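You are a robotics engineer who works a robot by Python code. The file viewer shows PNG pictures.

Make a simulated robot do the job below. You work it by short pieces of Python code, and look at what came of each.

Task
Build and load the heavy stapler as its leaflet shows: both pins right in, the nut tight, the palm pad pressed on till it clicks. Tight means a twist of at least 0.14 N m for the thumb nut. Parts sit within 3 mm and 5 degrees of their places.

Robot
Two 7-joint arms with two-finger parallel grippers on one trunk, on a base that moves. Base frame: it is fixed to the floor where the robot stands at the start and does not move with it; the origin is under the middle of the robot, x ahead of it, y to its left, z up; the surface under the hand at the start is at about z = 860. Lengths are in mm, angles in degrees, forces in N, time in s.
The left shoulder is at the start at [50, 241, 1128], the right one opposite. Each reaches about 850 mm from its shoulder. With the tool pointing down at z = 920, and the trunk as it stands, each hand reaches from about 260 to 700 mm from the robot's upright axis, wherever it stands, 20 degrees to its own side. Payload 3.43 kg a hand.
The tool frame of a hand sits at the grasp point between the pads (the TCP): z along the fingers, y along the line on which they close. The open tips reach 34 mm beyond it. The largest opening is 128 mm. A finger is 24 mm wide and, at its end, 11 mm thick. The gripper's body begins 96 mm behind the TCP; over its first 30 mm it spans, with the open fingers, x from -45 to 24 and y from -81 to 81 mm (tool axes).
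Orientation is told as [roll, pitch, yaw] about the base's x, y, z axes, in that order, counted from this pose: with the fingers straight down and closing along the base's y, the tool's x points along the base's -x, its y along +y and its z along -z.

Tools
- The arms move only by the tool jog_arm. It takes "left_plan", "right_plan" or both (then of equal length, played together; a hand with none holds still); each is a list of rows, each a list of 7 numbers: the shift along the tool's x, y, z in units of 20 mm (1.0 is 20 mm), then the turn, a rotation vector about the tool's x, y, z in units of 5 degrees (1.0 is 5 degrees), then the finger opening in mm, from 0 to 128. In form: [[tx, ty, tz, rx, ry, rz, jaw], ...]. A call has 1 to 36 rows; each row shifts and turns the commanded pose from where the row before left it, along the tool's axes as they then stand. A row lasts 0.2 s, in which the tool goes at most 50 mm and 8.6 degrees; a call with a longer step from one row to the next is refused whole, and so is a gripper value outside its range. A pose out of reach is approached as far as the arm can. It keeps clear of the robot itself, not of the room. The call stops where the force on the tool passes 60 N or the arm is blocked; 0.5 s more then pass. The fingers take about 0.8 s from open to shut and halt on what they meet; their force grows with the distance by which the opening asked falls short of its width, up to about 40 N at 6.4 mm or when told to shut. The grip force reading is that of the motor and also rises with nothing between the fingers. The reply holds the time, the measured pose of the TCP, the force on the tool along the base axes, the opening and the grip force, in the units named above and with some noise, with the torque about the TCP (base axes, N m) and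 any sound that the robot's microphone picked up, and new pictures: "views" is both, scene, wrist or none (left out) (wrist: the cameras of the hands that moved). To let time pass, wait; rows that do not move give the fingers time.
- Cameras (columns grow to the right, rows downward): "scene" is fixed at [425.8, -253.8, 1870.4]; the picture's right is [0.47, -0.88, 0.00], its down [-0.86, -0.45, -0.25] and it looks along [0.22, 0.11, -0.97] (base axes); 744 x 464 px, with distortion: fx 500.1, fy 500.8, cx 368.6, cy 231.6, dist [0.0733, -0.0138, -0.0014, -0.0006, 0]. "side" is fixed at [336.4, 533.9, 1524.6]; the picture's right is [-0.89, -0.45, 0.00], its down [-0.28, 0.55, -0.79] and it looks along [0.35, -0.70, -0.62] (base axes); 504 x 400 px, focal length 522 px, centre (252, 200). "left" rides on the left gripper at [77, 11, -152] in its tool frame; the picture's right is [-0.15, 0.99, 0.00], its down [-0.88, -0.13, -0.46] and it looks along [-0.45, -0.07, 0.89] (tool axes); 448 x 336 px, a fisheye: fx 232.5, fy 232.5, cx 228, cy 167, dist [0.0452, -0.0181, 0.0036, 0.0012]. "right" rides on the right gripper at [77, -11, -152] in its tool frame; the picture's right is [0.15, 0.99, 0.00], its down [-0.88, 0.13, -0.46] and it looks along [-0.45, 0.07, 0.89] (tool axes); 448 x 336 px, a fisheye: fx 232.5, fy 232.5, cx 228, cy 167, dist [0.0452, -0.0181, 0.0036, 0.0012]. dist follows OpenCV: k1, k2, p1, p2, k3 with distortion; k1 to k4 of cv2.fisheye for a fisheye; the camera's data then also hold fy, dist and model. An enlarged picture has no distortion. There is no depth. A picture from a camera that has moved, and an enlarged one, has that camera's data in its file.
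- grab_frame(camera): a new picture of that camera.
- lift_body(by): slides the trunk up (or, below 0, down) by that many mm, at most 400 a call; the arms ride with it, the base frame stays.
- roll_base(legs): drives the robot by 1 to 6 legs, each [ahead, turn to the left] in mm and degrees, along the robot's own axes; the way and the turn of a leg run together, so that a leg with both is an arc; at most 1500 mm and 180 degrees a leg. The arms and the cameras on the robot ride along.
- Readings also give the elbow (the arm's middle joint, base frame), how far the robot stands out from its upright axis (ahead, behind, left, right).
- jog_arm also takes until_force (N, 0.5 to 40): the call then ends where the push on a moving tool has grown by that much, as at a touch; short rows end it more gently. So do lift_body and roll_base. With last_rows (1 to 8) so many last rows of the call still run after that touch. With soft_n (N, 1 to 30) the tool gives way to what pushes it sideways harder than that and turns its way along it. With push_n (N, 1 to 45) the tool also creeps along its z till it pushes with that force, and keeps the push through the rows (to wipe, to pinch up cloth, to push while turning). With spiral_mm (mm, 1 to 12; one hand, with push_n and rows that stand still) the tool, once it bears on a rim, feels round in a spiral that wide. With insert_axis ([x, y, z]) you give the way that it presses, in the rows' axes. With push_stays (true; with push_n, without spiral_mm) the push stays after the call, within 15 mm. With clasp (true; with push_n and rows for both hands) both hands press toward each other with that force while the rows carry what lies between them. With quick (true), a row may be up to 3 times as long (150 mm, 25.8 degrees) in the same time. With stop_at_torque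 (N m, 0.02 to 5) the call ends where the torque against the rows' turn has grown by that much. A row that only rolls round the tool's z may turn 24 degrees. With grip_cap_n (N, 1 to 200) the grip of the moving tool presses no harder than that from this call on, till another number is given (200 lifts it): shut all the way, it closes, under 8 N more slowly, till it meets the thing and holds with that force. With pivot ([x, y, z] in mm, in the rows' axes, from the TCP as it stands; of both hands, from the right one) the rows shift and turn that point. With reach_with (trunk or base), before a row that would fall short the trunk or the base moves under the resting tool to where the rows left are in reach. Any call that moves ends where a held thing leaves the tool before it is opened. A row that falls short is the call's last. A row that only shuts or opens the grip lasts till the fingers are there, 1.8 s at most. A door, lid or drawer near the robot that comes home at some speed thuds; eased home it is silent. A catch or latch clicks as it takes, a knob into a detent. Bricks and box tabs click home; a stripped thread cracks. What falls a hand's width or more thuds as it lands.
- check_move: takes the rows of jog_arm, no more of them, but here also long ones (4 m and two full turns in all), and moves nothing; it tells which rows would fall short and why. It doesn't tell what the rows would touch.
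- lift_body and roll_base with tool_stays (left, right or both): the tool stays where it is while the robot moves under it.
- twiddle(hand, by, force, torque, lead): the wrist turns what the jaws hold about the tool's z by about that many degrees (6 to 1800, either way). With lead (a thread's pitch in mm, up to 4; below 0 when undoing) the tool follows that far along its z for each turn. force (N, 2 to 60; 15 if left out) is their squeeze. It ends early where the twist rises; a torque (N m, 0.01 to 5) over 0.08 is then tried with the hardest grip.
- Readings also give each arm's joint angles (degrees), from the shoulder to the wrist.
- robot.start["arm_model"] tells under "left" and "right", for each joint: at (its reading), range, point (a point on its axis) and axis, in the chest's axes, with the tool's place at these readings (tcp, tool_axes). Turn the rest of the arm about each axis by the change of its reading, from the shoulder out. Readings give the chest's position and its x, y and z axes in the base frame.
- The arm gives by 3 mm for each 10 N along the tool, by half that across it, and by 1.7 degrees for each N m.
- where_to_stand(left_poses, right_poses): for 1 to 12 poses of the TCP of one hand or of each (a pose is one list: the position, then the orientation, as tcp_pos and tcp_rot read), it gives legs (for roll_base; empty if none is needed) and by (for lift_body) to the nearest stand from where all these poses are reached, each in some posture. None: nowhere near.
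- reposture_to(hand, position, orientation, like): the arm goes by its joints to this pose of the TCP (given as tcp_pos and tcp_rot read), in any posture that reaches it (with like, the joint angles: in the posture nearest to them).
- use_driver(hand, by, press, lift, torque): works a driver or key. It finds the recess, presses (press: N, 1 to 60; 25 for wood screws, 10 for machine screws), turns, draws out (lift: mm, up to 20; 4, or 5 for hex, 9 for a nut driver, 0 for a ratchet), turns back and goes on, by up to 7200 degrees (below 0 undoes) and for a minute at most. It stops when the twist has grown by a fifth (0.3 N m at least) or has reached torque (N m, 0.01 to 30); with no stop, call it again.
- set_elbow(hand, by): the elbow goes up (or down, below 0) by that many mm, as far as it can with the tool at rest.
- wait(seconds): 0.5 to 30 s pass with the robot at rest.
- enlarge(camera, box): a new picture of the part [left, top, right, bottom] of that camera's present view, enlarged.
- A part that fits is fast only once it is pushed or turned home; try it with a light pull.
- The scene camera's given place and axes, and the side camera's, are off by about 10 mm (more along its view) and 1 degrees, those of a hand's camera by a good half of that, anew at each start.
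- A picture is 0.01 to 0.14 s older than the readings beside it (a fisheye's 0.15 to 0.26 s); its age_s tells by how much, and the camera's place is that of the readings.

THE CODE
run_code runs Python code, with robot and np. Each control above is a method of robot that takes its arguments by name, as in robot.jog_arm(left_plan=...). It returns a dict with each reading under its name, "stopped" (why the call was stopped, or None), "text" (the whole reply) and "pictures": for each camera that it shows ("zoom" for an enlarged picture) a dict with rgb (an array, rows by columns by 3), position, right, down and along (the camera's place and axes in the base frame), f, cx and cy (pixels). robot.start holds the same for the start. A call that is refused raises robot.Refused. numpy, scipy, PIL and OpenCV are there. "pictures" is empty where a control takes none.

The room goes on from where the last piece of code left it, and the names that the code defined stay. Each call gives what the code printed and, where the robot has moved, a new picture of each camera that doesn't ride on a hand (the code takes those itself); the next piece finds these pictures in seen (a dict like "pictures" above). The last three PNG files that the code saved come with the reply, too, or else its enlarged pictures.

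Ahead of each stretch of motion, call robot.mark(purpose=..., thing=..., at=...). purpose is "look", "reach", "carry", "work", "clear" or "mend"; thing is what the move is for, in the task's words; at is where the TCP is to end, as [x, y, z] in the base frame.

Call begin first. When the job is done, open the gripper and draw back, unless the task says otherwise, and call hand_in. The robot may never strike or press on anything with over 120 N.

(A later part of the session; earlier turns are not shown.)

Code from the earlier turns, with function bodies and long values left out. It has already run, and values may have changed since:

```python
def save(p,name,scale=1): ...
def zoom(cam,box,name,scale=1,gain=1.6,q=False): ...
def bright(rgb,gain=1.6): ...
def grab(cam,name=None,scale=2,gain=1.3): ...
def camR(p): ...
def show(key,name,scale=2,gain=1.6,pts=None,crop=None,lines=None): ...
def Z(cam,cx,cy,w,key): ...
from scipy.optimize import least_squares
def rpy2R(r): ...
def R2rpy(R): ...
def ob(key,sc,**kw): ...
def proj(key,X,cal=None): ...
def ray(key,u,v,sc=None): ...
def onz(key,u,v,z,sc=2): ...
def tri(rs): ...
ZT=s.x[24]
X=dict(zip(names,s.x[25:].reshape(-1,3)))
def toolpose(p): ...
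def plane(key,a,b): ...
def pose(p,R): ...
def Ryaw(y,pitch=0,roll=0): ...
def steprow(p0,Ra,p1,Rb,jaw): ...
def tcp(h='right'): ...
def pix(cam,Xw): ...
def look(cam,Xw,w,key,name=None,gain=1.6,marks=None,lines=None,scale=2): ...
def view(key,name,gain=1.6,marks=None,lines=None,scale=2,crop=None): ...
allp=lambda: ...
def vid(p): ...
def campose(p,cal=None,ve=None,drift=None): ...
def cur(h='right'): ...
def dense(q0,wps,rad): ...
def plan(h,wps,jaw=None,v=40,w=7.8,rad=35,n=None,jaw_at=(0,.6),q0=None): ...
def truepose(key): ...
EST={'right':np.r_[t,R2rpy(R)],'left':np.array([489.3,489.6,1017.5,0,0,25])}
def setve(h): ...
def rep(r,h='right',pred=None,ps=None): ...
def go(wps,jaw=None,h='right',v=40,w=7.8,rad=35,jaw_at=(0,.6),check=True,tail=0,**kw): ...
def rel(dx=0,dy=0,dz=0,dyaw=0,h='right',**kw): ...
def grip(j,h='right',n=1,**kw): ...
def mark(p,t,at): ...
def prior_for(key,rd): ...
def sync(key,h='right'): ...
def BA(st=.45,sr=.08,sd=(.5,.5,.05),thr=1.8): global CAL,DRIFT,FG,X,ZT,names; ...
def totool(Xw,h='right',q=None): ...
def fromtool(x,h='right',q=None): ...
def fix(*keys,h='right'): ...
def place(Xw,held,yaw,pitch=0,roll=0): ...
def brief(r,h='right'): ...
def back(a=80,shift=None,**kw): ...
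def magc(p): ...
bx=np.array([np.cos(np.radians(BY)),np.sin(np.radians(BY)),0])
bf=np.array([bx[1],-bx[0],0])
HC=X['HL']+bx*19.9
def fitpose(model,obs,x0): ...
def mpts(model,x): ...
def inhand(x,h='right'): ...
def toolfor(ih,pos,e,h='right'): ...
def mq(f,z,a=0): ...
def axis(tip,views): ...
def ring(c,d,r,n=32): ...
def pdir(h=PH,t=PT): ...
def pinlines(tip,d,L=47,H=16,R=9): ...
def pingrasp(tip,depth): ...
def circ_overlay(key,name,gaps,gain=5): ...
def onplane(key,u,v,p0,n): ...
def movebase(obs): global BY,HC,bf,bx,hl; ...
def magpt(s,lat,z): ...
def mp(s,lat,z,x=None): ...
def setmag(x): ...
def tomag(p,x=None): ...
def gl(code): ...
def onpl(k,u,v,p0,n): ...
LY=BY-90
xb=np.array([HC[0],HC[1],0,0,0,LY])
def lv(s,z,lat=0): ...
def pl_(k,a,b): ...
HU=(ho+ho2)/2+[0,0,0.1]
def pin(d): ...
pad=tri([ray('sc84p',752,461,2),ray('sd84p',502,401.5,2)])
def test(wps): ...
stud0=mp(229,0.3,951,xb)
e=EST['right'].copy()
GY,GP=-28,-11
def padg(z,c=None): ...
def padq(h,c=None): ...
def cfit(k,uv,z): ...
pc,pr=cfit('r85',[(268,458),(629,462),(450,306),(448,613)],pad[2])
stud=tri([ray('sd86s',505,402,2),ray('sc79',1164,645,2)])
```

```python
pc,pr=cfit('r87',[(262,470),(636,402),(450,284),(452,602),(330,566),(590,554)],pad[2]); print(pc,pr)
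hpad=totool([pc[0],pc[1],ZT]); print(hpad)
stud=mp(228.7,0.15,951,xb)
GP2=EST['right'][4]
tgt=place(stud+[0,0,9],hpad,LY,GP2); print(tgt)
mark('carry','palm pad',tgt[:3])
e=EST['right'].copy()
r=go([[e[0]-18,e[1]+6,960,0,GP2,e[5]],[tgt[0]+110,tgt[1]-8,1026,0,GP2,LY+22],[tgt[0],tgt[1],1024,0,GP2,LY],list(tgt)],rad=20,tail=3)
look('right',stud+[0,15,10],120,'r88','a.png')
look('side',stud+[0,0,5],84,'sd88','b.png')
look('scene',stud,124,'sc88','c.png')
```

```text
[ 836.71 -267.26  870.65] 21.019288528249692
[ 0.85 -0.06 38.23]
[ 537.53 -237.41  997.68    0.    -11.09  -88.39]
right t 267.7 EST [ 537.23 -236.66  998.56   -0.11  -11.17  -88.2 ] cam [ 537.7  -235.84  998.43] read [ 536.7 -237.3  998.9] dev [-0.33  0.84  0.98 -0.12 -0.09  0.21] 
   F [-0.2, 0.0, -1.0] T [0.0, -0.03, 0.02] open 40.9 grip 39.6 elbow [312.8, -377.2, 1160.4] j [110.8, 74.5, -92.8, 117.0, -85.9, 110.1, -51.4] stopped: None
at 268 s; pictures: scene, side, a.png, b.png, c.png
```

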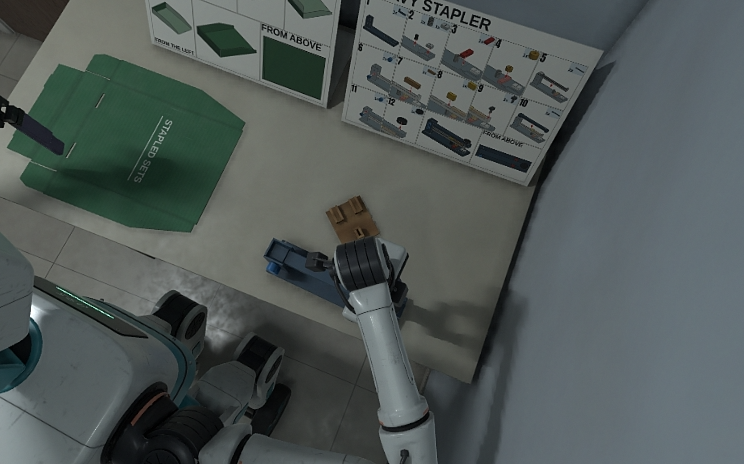

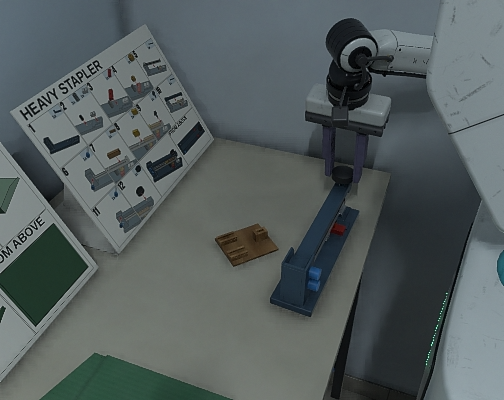

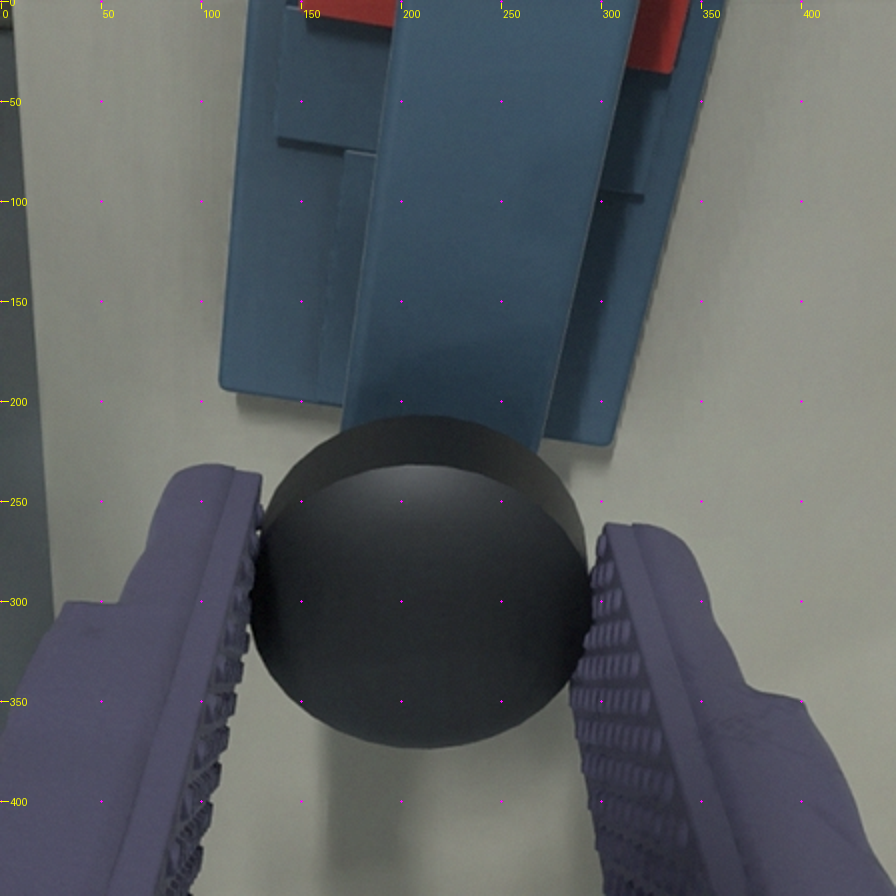

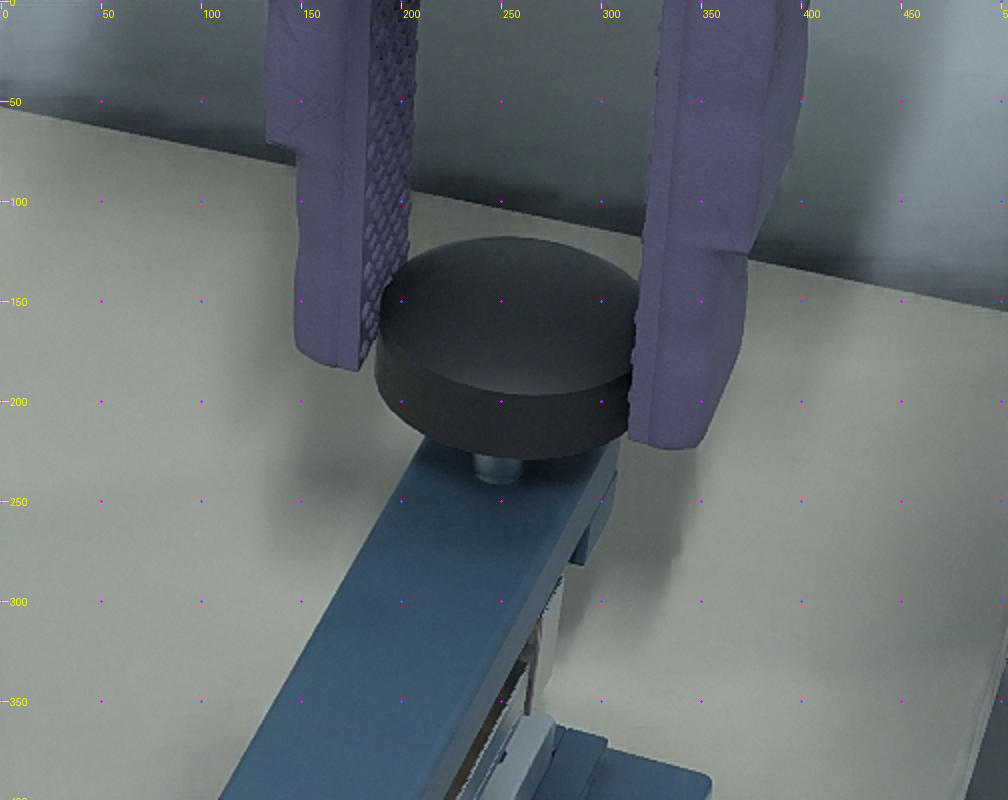

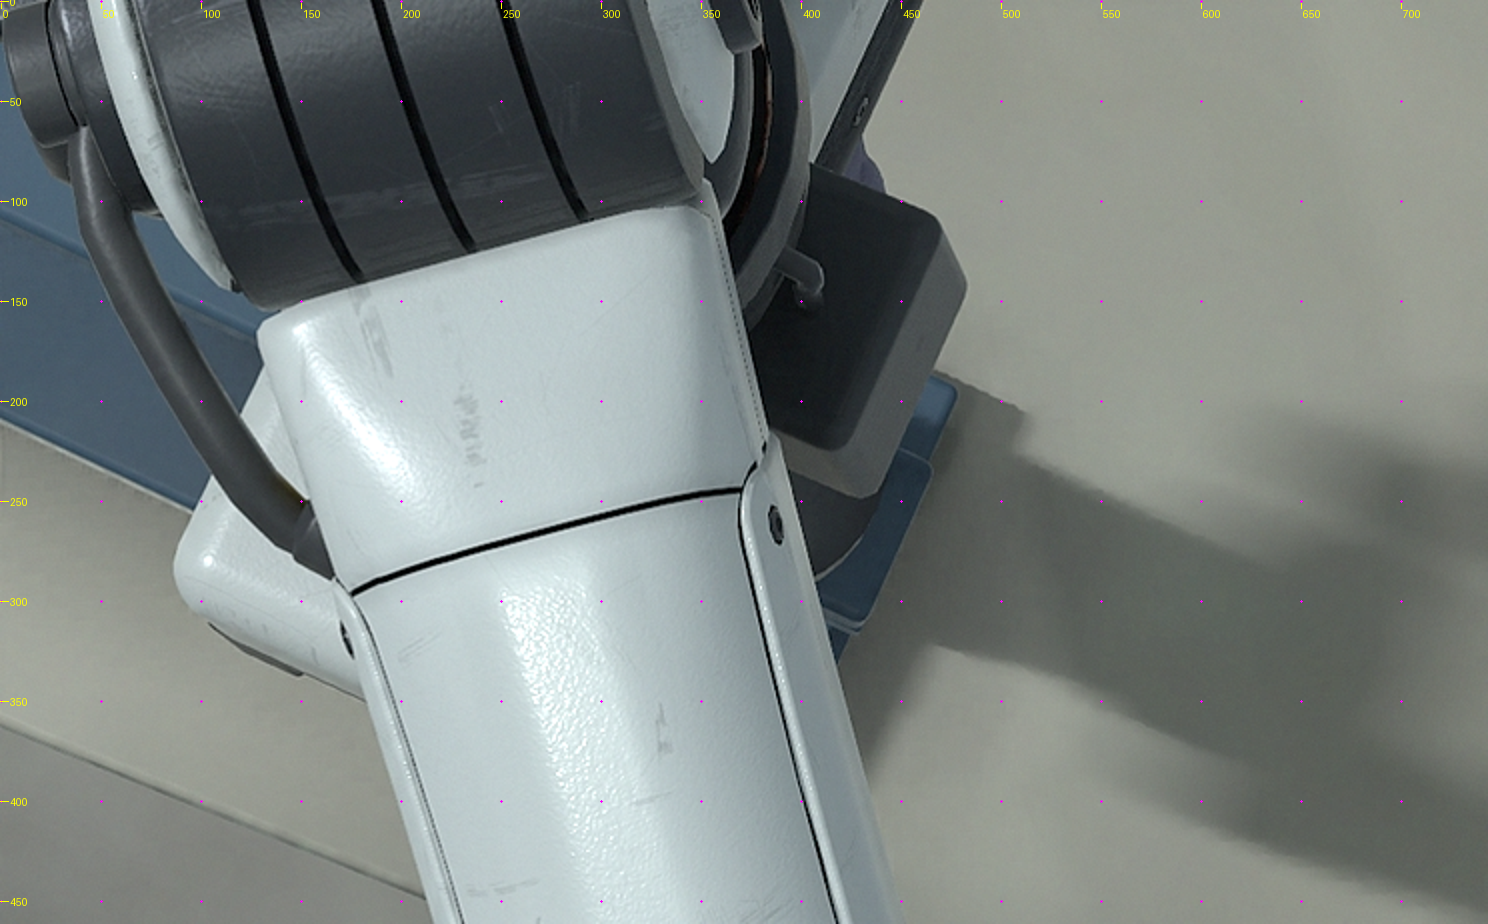

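```python
print(proj('r88',X['L2'])*2,proj('r88',X['L3'])*2)
ob('r88',2,L2=(643,194),L3=(277,137)); fix('r88')
def padfit(obs,x0):
    def f_(c_): return [np.linalg.norm(onz(k,u,v,c_[2])[:2]-c_[:2])-21.0 for k,u,v in obs]
    s_=least_squares(f_,x0); return s_.x,s_.fun
o1=[('sd88',*p) for p in [(379,316),(510,236),(530,394),(408,260),(637,282),(631,370)]]
o2=[('r88',*p) for p in [(251,605),(420,464),(425,748),(570,686),(300,703)]]
o3=[('sc88',864,533),('sc88',816,579)]
for oo in (o1+o2,o1+o3,o1+o2+o3):
    c_,f__=padfit(oo,stud+[0,0,21]); print(tomag(c_,xb),f__.round(2))
print(tomag(fromtool(hpad),xb))
print('lever edges',[tomag(onz('r88',u,v,942.5),xb) for u,v in [(340,428),(538,450),(394,10),(634,10)]])
print('lever nose',[tomag(onz('sc88',u,v,942.5),xb) for u,v in [(910,452),(900,546),(840,614)]])
```

```text
[637.73 195.64] [269.46 137.93]
fix [-0.65 -0.37  0.14 -0.01  0.02  0.  ] res 0.8865169585538695
EST [ 536.59 -237.03  998.71   -0.13  -11.19  -88.19]
[227.24  -0.37 973.53] [ 0.16 -0.02 -0.16 -0.23  0.17  0.04 -0.05 -0.05 -0.1   0.07 -0.09]
[228.66  -0.18 972.57] [ 0.33 -0.01 -0.1  -0.11  0.08 -0.   -0.25  0.36]
[228.24  -0.28 972.73] [ 0.29  0.18 -0.31 -0.01  0.19 -0.12  0.05  0.5  -0.44 -0.01 -0.3   0.14  0.63]
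[228.36  -0.85 961.03]
lever edges [array([220.67, -13.5 , 942.5 ]), array([219.61,  13.11, 942.5 ]), array([167.18, -13.71, 942.5 ]), array([163.03,  12.9 , 942.5 ])]
lever nose [array([250.63,  13.26, 942.5 ]), array([255.07,  -0.37, 942.5 ]), array([251.02, -13.55, 942.5 ])]
at 268 s; pictures: none, as the robot has not moved
```

```python
e=EST['right'].copy()
d1=bf*0.7+bx*0.5
mark('work','palm pad',[e[0]+d1[0],e[1]+d1[1],e[2]-20])
r=go([[e[0]+d1[0],e[1]+d1[1],e[2]-8,0,GP2,e[5]],[e[0]+d1[0],e[1]+d1[1],e[2]-18.5,0,GP2,e[5]]],v=2,rad=1,until_force=6,tail=2)
print(r['text'][-600:])
print(tomag(fromtool(hpad),xb))
look('right',stud+[0,15,0],120,'r89','a.png')
look('side',stud+[0,0,5],84,'sd89','b.png')
```

```text
right t 270.5 EST [ 539.54 -237.59  980.84   -0.08  -11.17  -88.09] cam [ 539.78 -236.37  981.39] read [ 539.3 -238.8  980.3] dev None 
   F [-0.1, -0.5, 3.9] T [0.02, 0.04, 0.08] open 40.9 grip 39.8 elbow [306.3, -377.1, 1155.3] j [108.5, 75.1, -93.7, 117.7, -87.9, 107.5, -51.4] stopped: None
   > heard: snap
-88.1]
right_wrist_force: [-0.1, -0.5, 3.9]
right_mean force: [-0.39, -0.69, 3.31]
right_torque: [0.02, 0.04, 0.08]
right_opening: 40.9
right_finger_force: 39.8
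right_joint angles: [108.5, 75.1, -93.7, 117.7, -87.9, 107.5, -51.4]
right_elbow: [306.3, -377.1, 1155.3]
right joints allow a turn about the tool's z of: [220.0, -120.0]
trunk travel left (down, up): [-296.0, 105.0]
robot x, y, heading: [171.5, 158.7, -1.0]
stands out: [439.0, 280.0, 606.0, 599.0]
chest position: [171.7, 160.7, 1124.7]
chest axes: [[0.9999, -0.017, 0.0003], [0.017, 0.9999, -0.0001], [-0.0003, 0.0001, 1.0]]
heard: snap
[228.99   2.13 943.17]
at 271 s; pictures: scene, side, a.png, b.png
```

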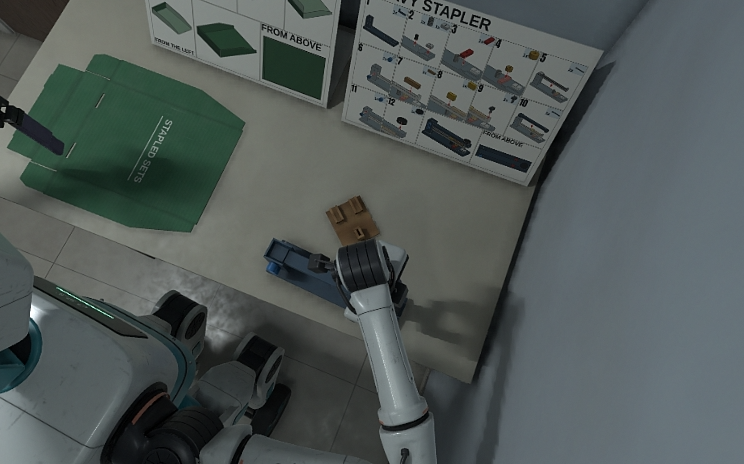

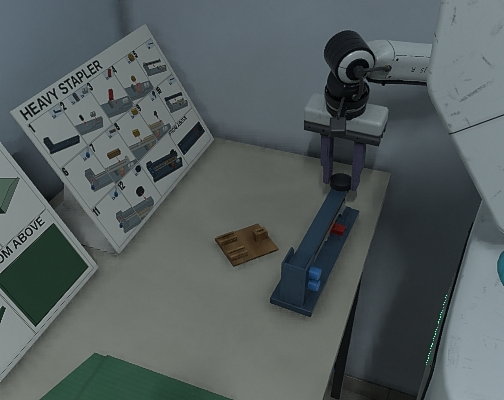

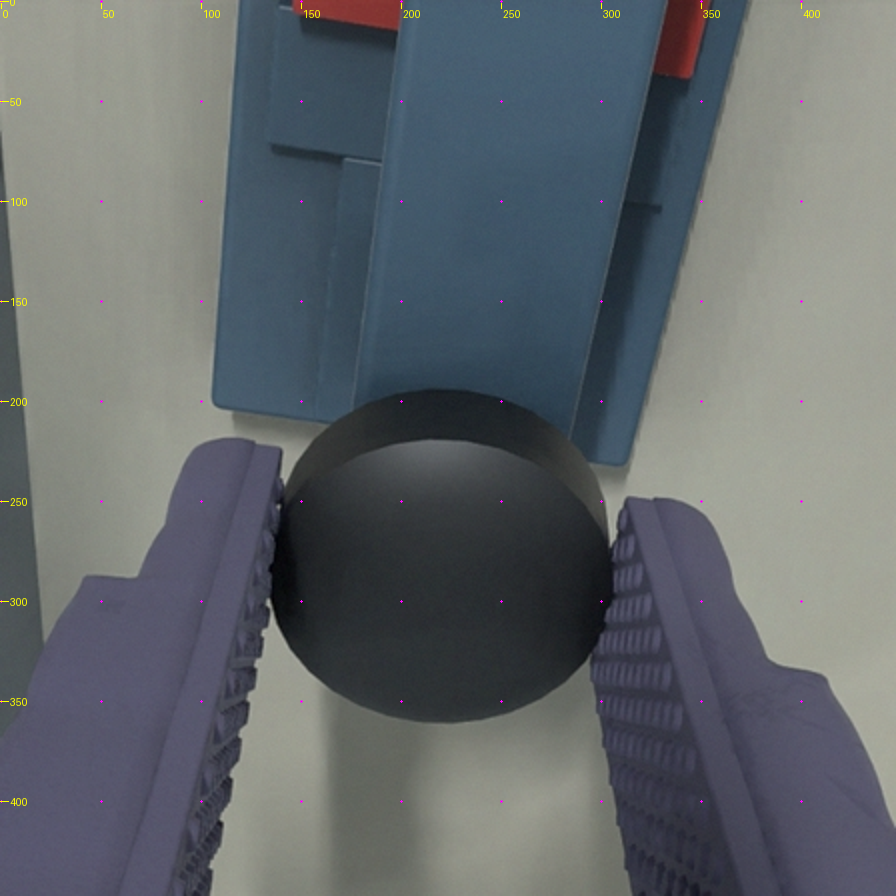

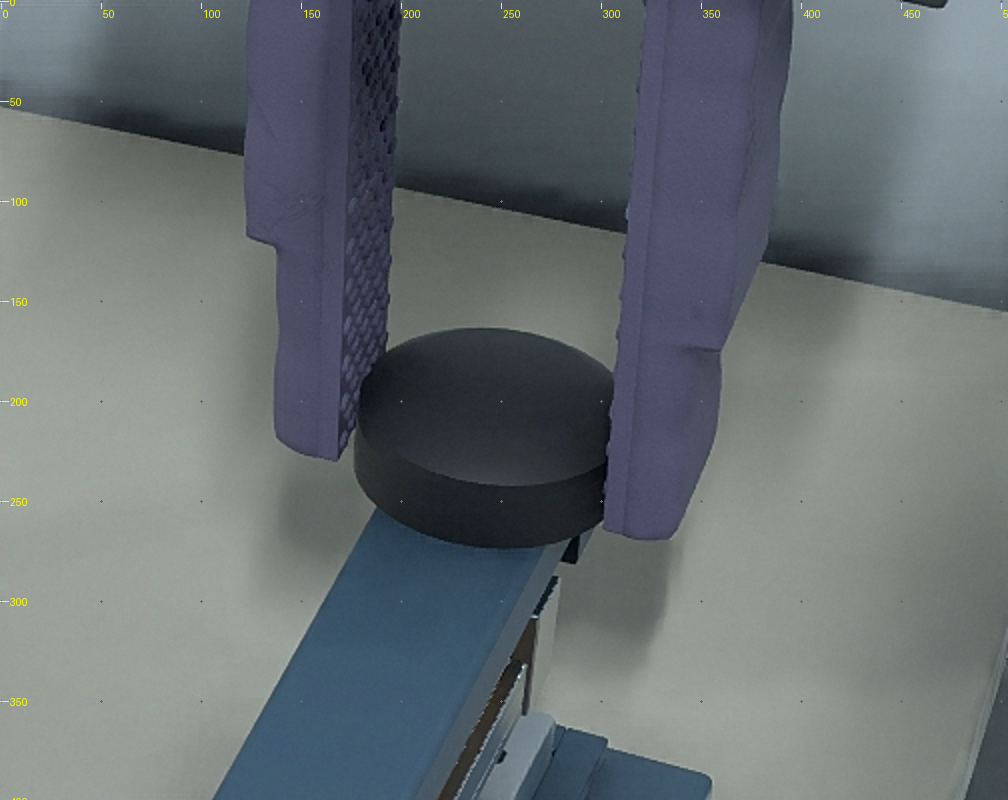

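```python
ob('r89',2,L2=(661,206),L3=(272,143)); fix('r89')
o1=[('sd89',*p) for p in [(357,408),(486,327),(507,485),(388,349),(614,372),(608,461)]]
o2=[('r89',*p) for p in [(270,580),(440,439),(444,723),(591,660),(613,580)]]
c_,f__=padfit(o1+o2,stud+[0,0,4]); print(tomag(c_,xb),f__.round(2))
print(tomag(fromtool(hpad),xb))
le=[tomag(onz('r89',u,v,942.3),xb) for u,v in [(353,406),(571,431),(399,10),(665,10)]]; print(le)
lat=(le[0][1]+le[1][1])/2
print('foot',tomag(onpl('sd89',577,564,mp(238.9,0,0,xb),bf),xb),tomag(onpl('sd88',584,566,mp(238.9,0,0,xb),bf),xb))
print('stud base',tomag(onpl('sd86s',501,458,mp(228.7-3.9,0,0,xb),bf),xb))
```

```text
fix [-0.8  -0.1   0.1  -0.    0.03  0.02] res 1.0313955544510804
EST [ 538.74 -237.68  980.95   -0.11  -11.17  -88.06]
[228.69   1.59 954.91] [ 0.48 -0.22 -0.23 -0.03  0.35  0.13 -0.05  0.04 -0.11  0.24 -0.32]
[229.06   1.31 943.28]
[array([212.41, -12.17, 942.3 ]), array([211.4 ,  14.42, 942.3 ]), array([166.05, -12.87, 942.3 ]), array([161.78,  14.09, 942.3 ])]
foot [238.9  -12.22 921.2 ] [238.9  -13.36 921.17]
stud base [224.8   -1.15 943.28]
at 271 s; pictures: none, as the robot has not moved
```

```python
e=EST['right'].copy(); d1=-bx*1.3
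mark('work','palm pad',[e[0]+d1[0],e[1]+d1[1],e[2]+4])
r=go([[e[0]+d1[0],e[1]+d1[1],e[2]+4.0,0,GP2,e[5]]],v=1.5,until_force=9,tail=3)
print(r['text'][-560:]); print(tomag(fromtool(hpad),xb))
look('right',stud+[0,15,0],120,'r90','a.png')
look('side',stud+[0,0,5],84,'sd90','b.png')
```

```text
right t 272.3 EST [ 537.68 -237.73  983.94    0.06  -10.86  -88.19] cam [ 539.07 -237.7   981.42] read [ 537.2 -237.8  982.6] dev [ 0.69 -0.03 -2.94  0.12  0.47 -0.28] 
   F [-0.2, -0.9, -2.0] T [-0.01, 0.0, 0.02] open 40.9 grip 40.3 elbow [304.4, -379.0, 1153.4] j [108.7, 75.6, -93.3, 117.8, -87.4, 107.6, -51.5] stopped: None
.2, -0.9, -2.0]
right_mean force: [0.13, -0.14, -1.86]
right_torque: [-0.01, 0.0, 0.02]
right_opening: 40.9
right_finger_force: 40.3
right_joint angles: [108.7, 75.6, -93.3, 117.8, -87.4, 107.6, -51.5]
right_elbow: [304.4, -379.0, 1153.4]
right joints allow a turn about the tool's z of: [220.0, -120.0]
trunk travel left (down, up): [-296.0, 105.0]
robot x, y, heading: [171.4, 158.7, -1.0]
stands out: [437.0, 280.0, 606.0, 599.0]
chest position: [172.0, 160.5, 1124.7]
chest axes: [[0.9999, -0.017, -0.0001], [0.017, 0.9999, 0.0001], [0.0001, -0.0001, 1.0]]
[228.88   0.35 946.23]
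at 272 s; pictures: scene, side, a.png, b.png
```

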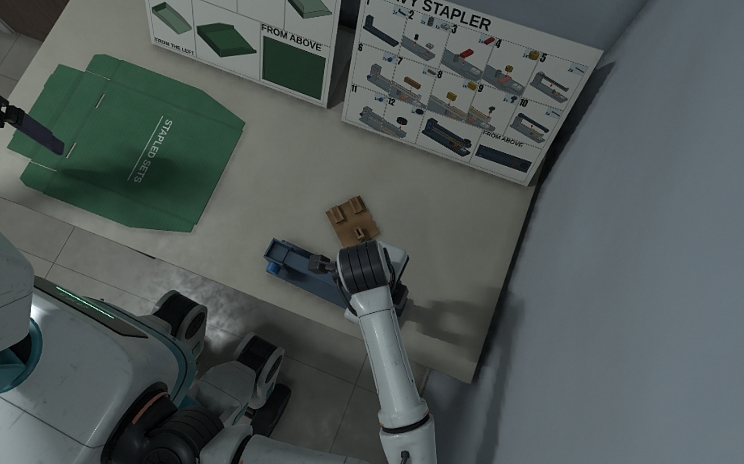

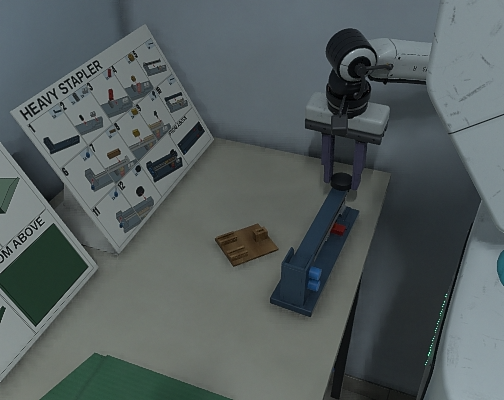

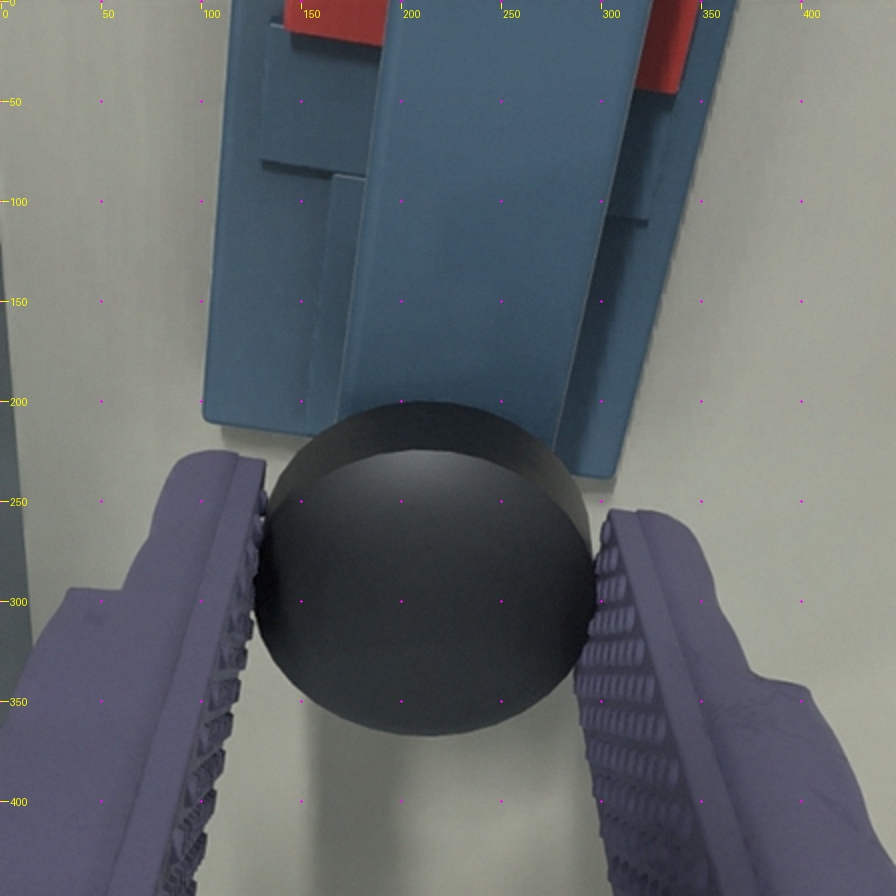

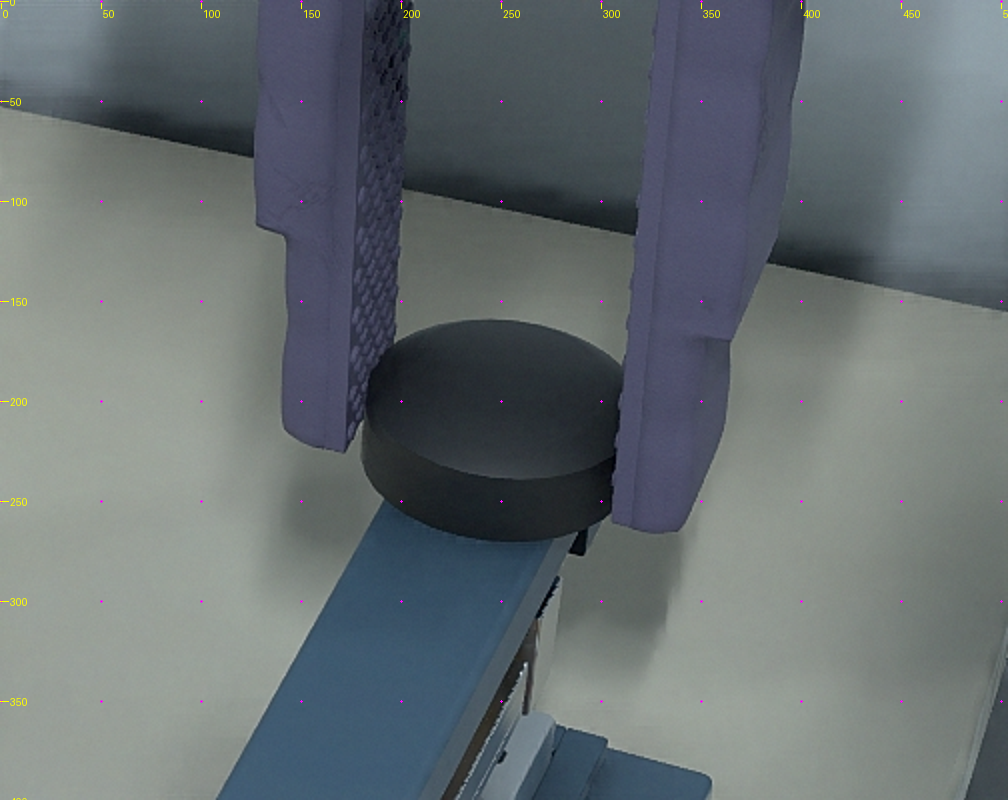

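```python
e=EST['right'].copy()
mark('clear','palm pad',[e[0]+5,e[1]+30,e[2]+115])
r=go([[e[0]-0.2,e[1],e[2]-2.2,0,GP2,e[5]]],v=1.2,until_force=3.5)
grip(62,n=1)
e=EST['right'].copy()
r=go([[e[0],e[1]+6,e[2]+35,0,GP2,e[5]],[e[0]+5,e[1]+30,e[2]+115,0,-3,e[5]]],rad=15,tail=3)
look('right',mp(170,0,930,xb),200,'r91','a.png')
look('side',mp(190,0,915,xb),100,'sd91','b.png')
look('side',HC+[-10,0,20],84,'sd91t','c.png')
```

```text
right t 273.4 EST [ 537.31 -238.02  981.09    0.03  -11.09  -88.3 ] cam [ 537.35 -237.51  980.24] read [ 536.7 -239.5  979.8] dev [-0.45 -0.77 -1.72  0.06 -0.   -0.22] 
   F [0.1, 0.4, -0.1] T [0.0, -0.02, 0.01] open 40.9 grip 39.5 elbow [304.4, -379.0, 1153.4] j [108.4, 75.5, -93.4, 118.0, -87.8, 107.6, -51.3] stopped: None
right t 274.2 EST [ 537.15 -238.24  980.61    0.09  -11.13  -88.37] cam [ 537.24 -237.47  980.31] read [ 536.7 -239.5  979.8] dev [-0.34 -0.46 -1.04  0.12 -0.07 -0.12] 
   F [-0.2, -0.4, -0.6] T [-0.02, -0.01, -0.01] open 62.1 grip 0.0 elbow [304.4, -379.0, 1153.4] j [108.4, 75.6, -93.4, 118.1, -87.9, 107.6, -51.3] stopped: None
right t 275.9 EST [ 541.86 -208.5  1096.77   -0.04   -2.97  -88.24] cam [ 541.82 -207.19 1096.93] read [ 541.8 -209.9 1097. ] dev [-0.34 -0.31  1.36 -0.04  0.03  0.14] 
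   F [-0.7, 0.5, -0.5] T [0.03, 0.01, -0.01] open 62.1 grip 0.0 elbow [321.2, -361.3, 1207.1] j [127.7, 67.4, -96.3, 105.5, -69.9, 115.0, -51.7] stopped: None
at 276 s; pictures: scene, side, a.png, b.png, c.png
```

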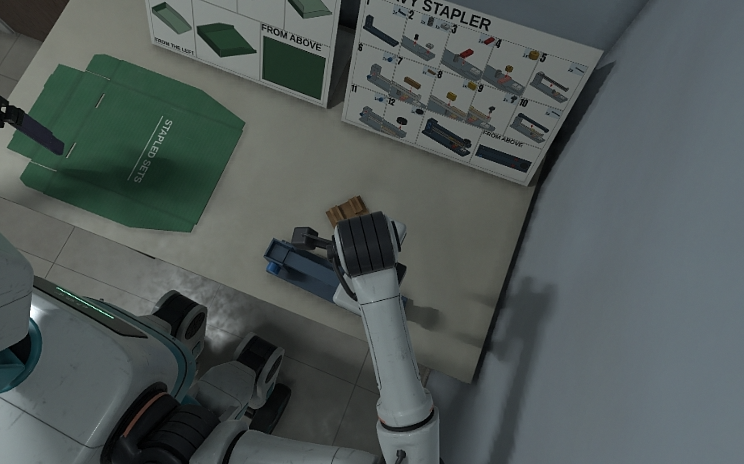

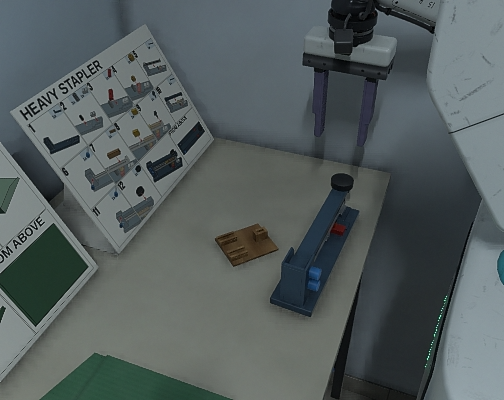

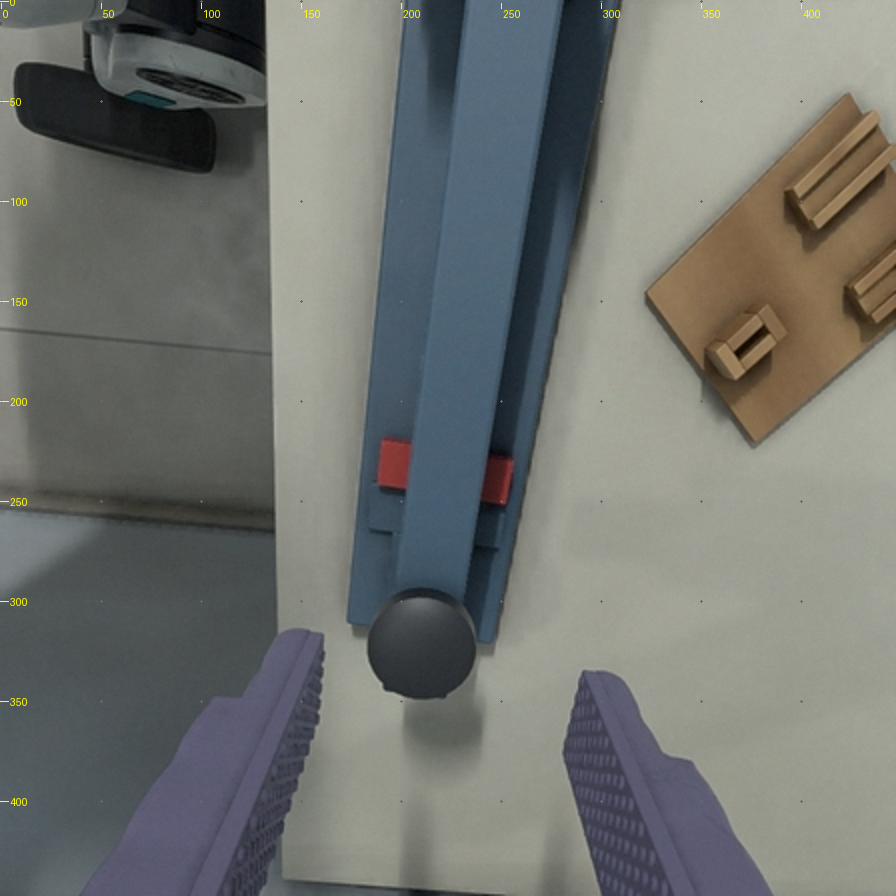

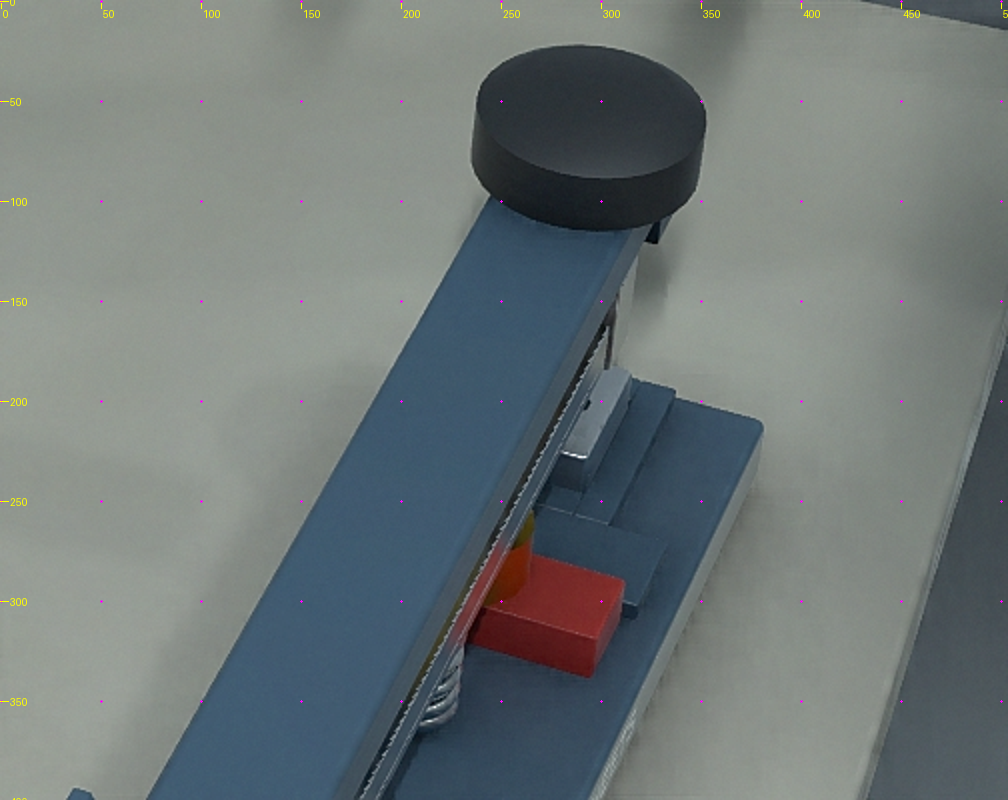

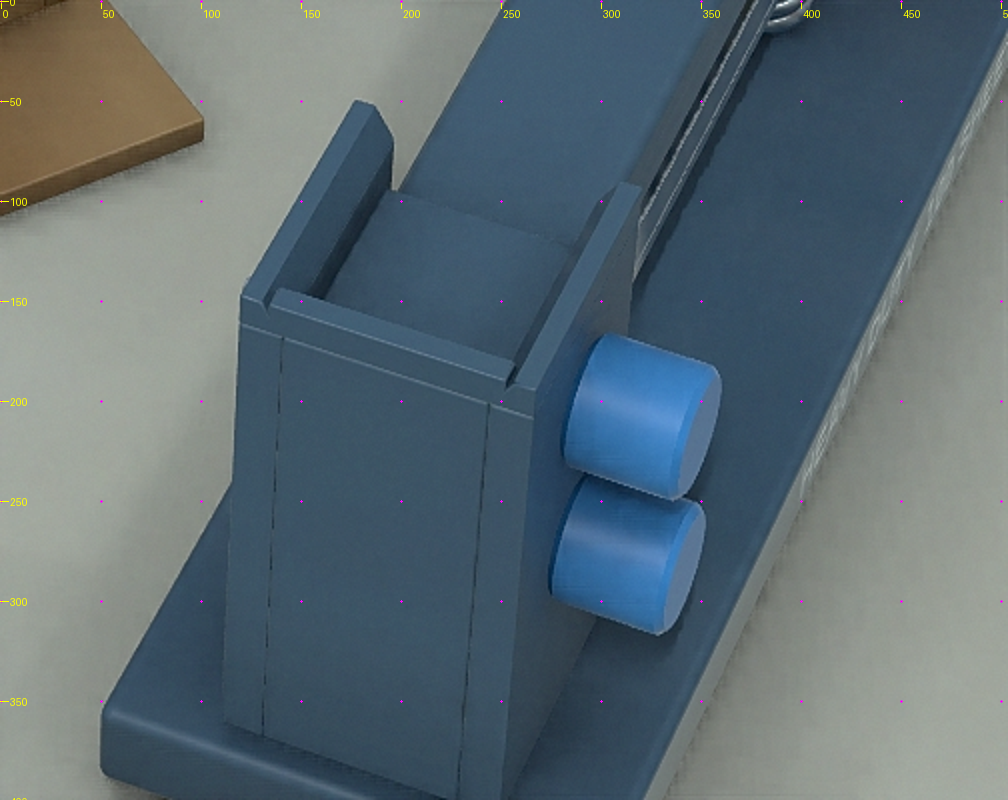

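```python
o1=[('sd91',*p) for p in [(476,104),(582,44),(707,120),(602,178)]]
o2=[('r91',*p) for p in [(367,648),(476,648),(422,595),(420,698)]]
c_,f__=padfit(o1+o2,stud+[0,0,4]); print(tomag(c_,xb),f__.round(2))
look('scene',HU,124,'sc92','a.png',marks=[mp(0.6,27.25,937.3,xb),mp(0.7,27.25,911.4,xb)])
```

```text
[228.23  -0.5  955.74] [ 0.19 -0.06 -0.21 -0.08  0.01 -0.4   0.06  0.1 ]
at 276 s; pictures: a.png
```

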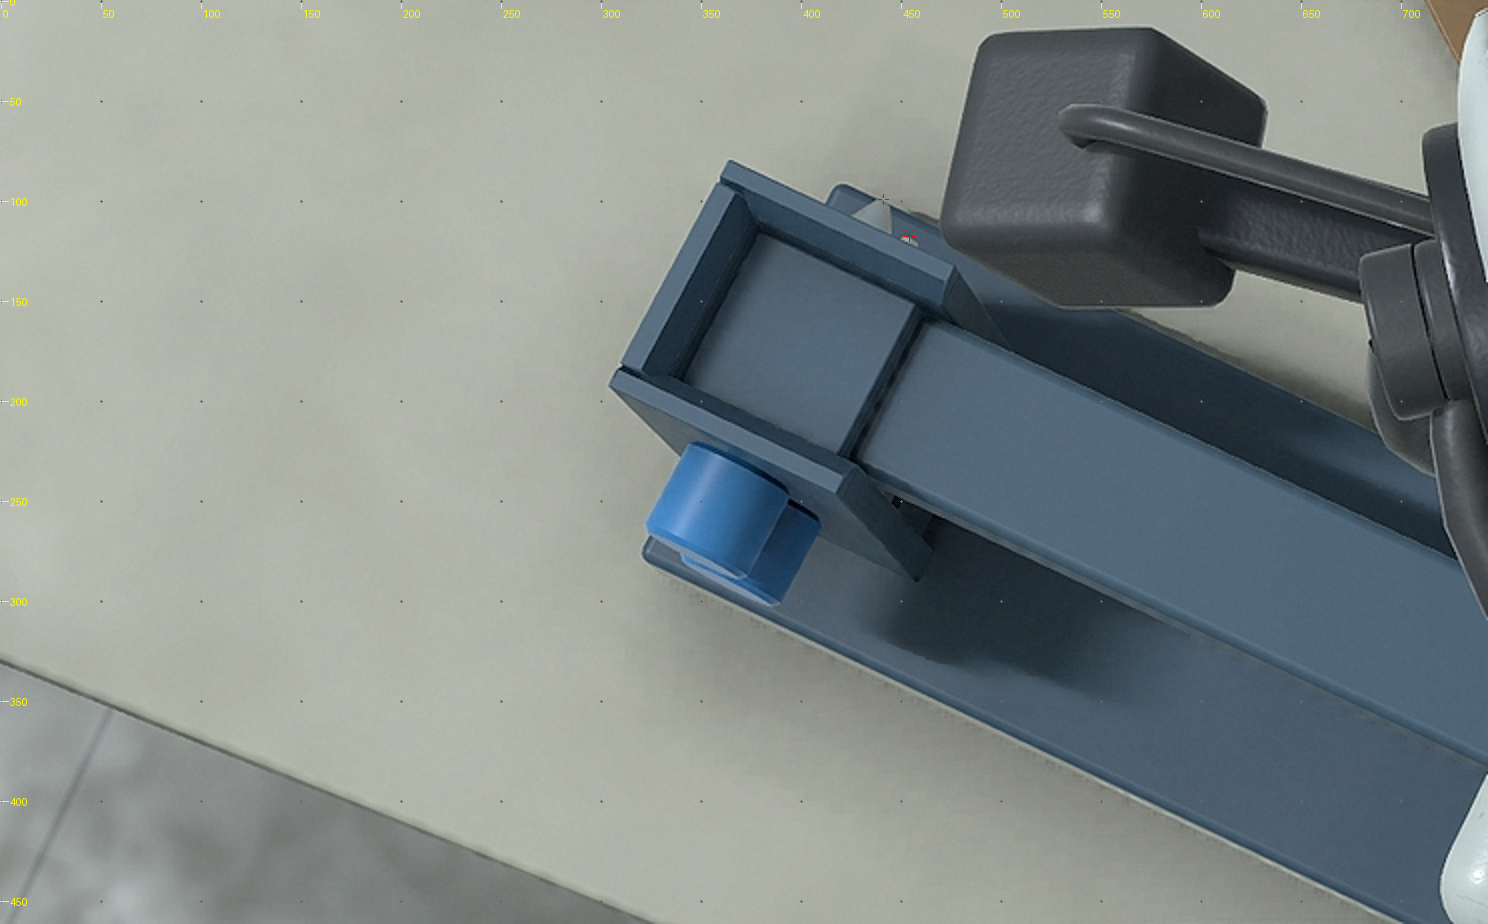

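Request:
hand_in()

```text
Handed in.
```

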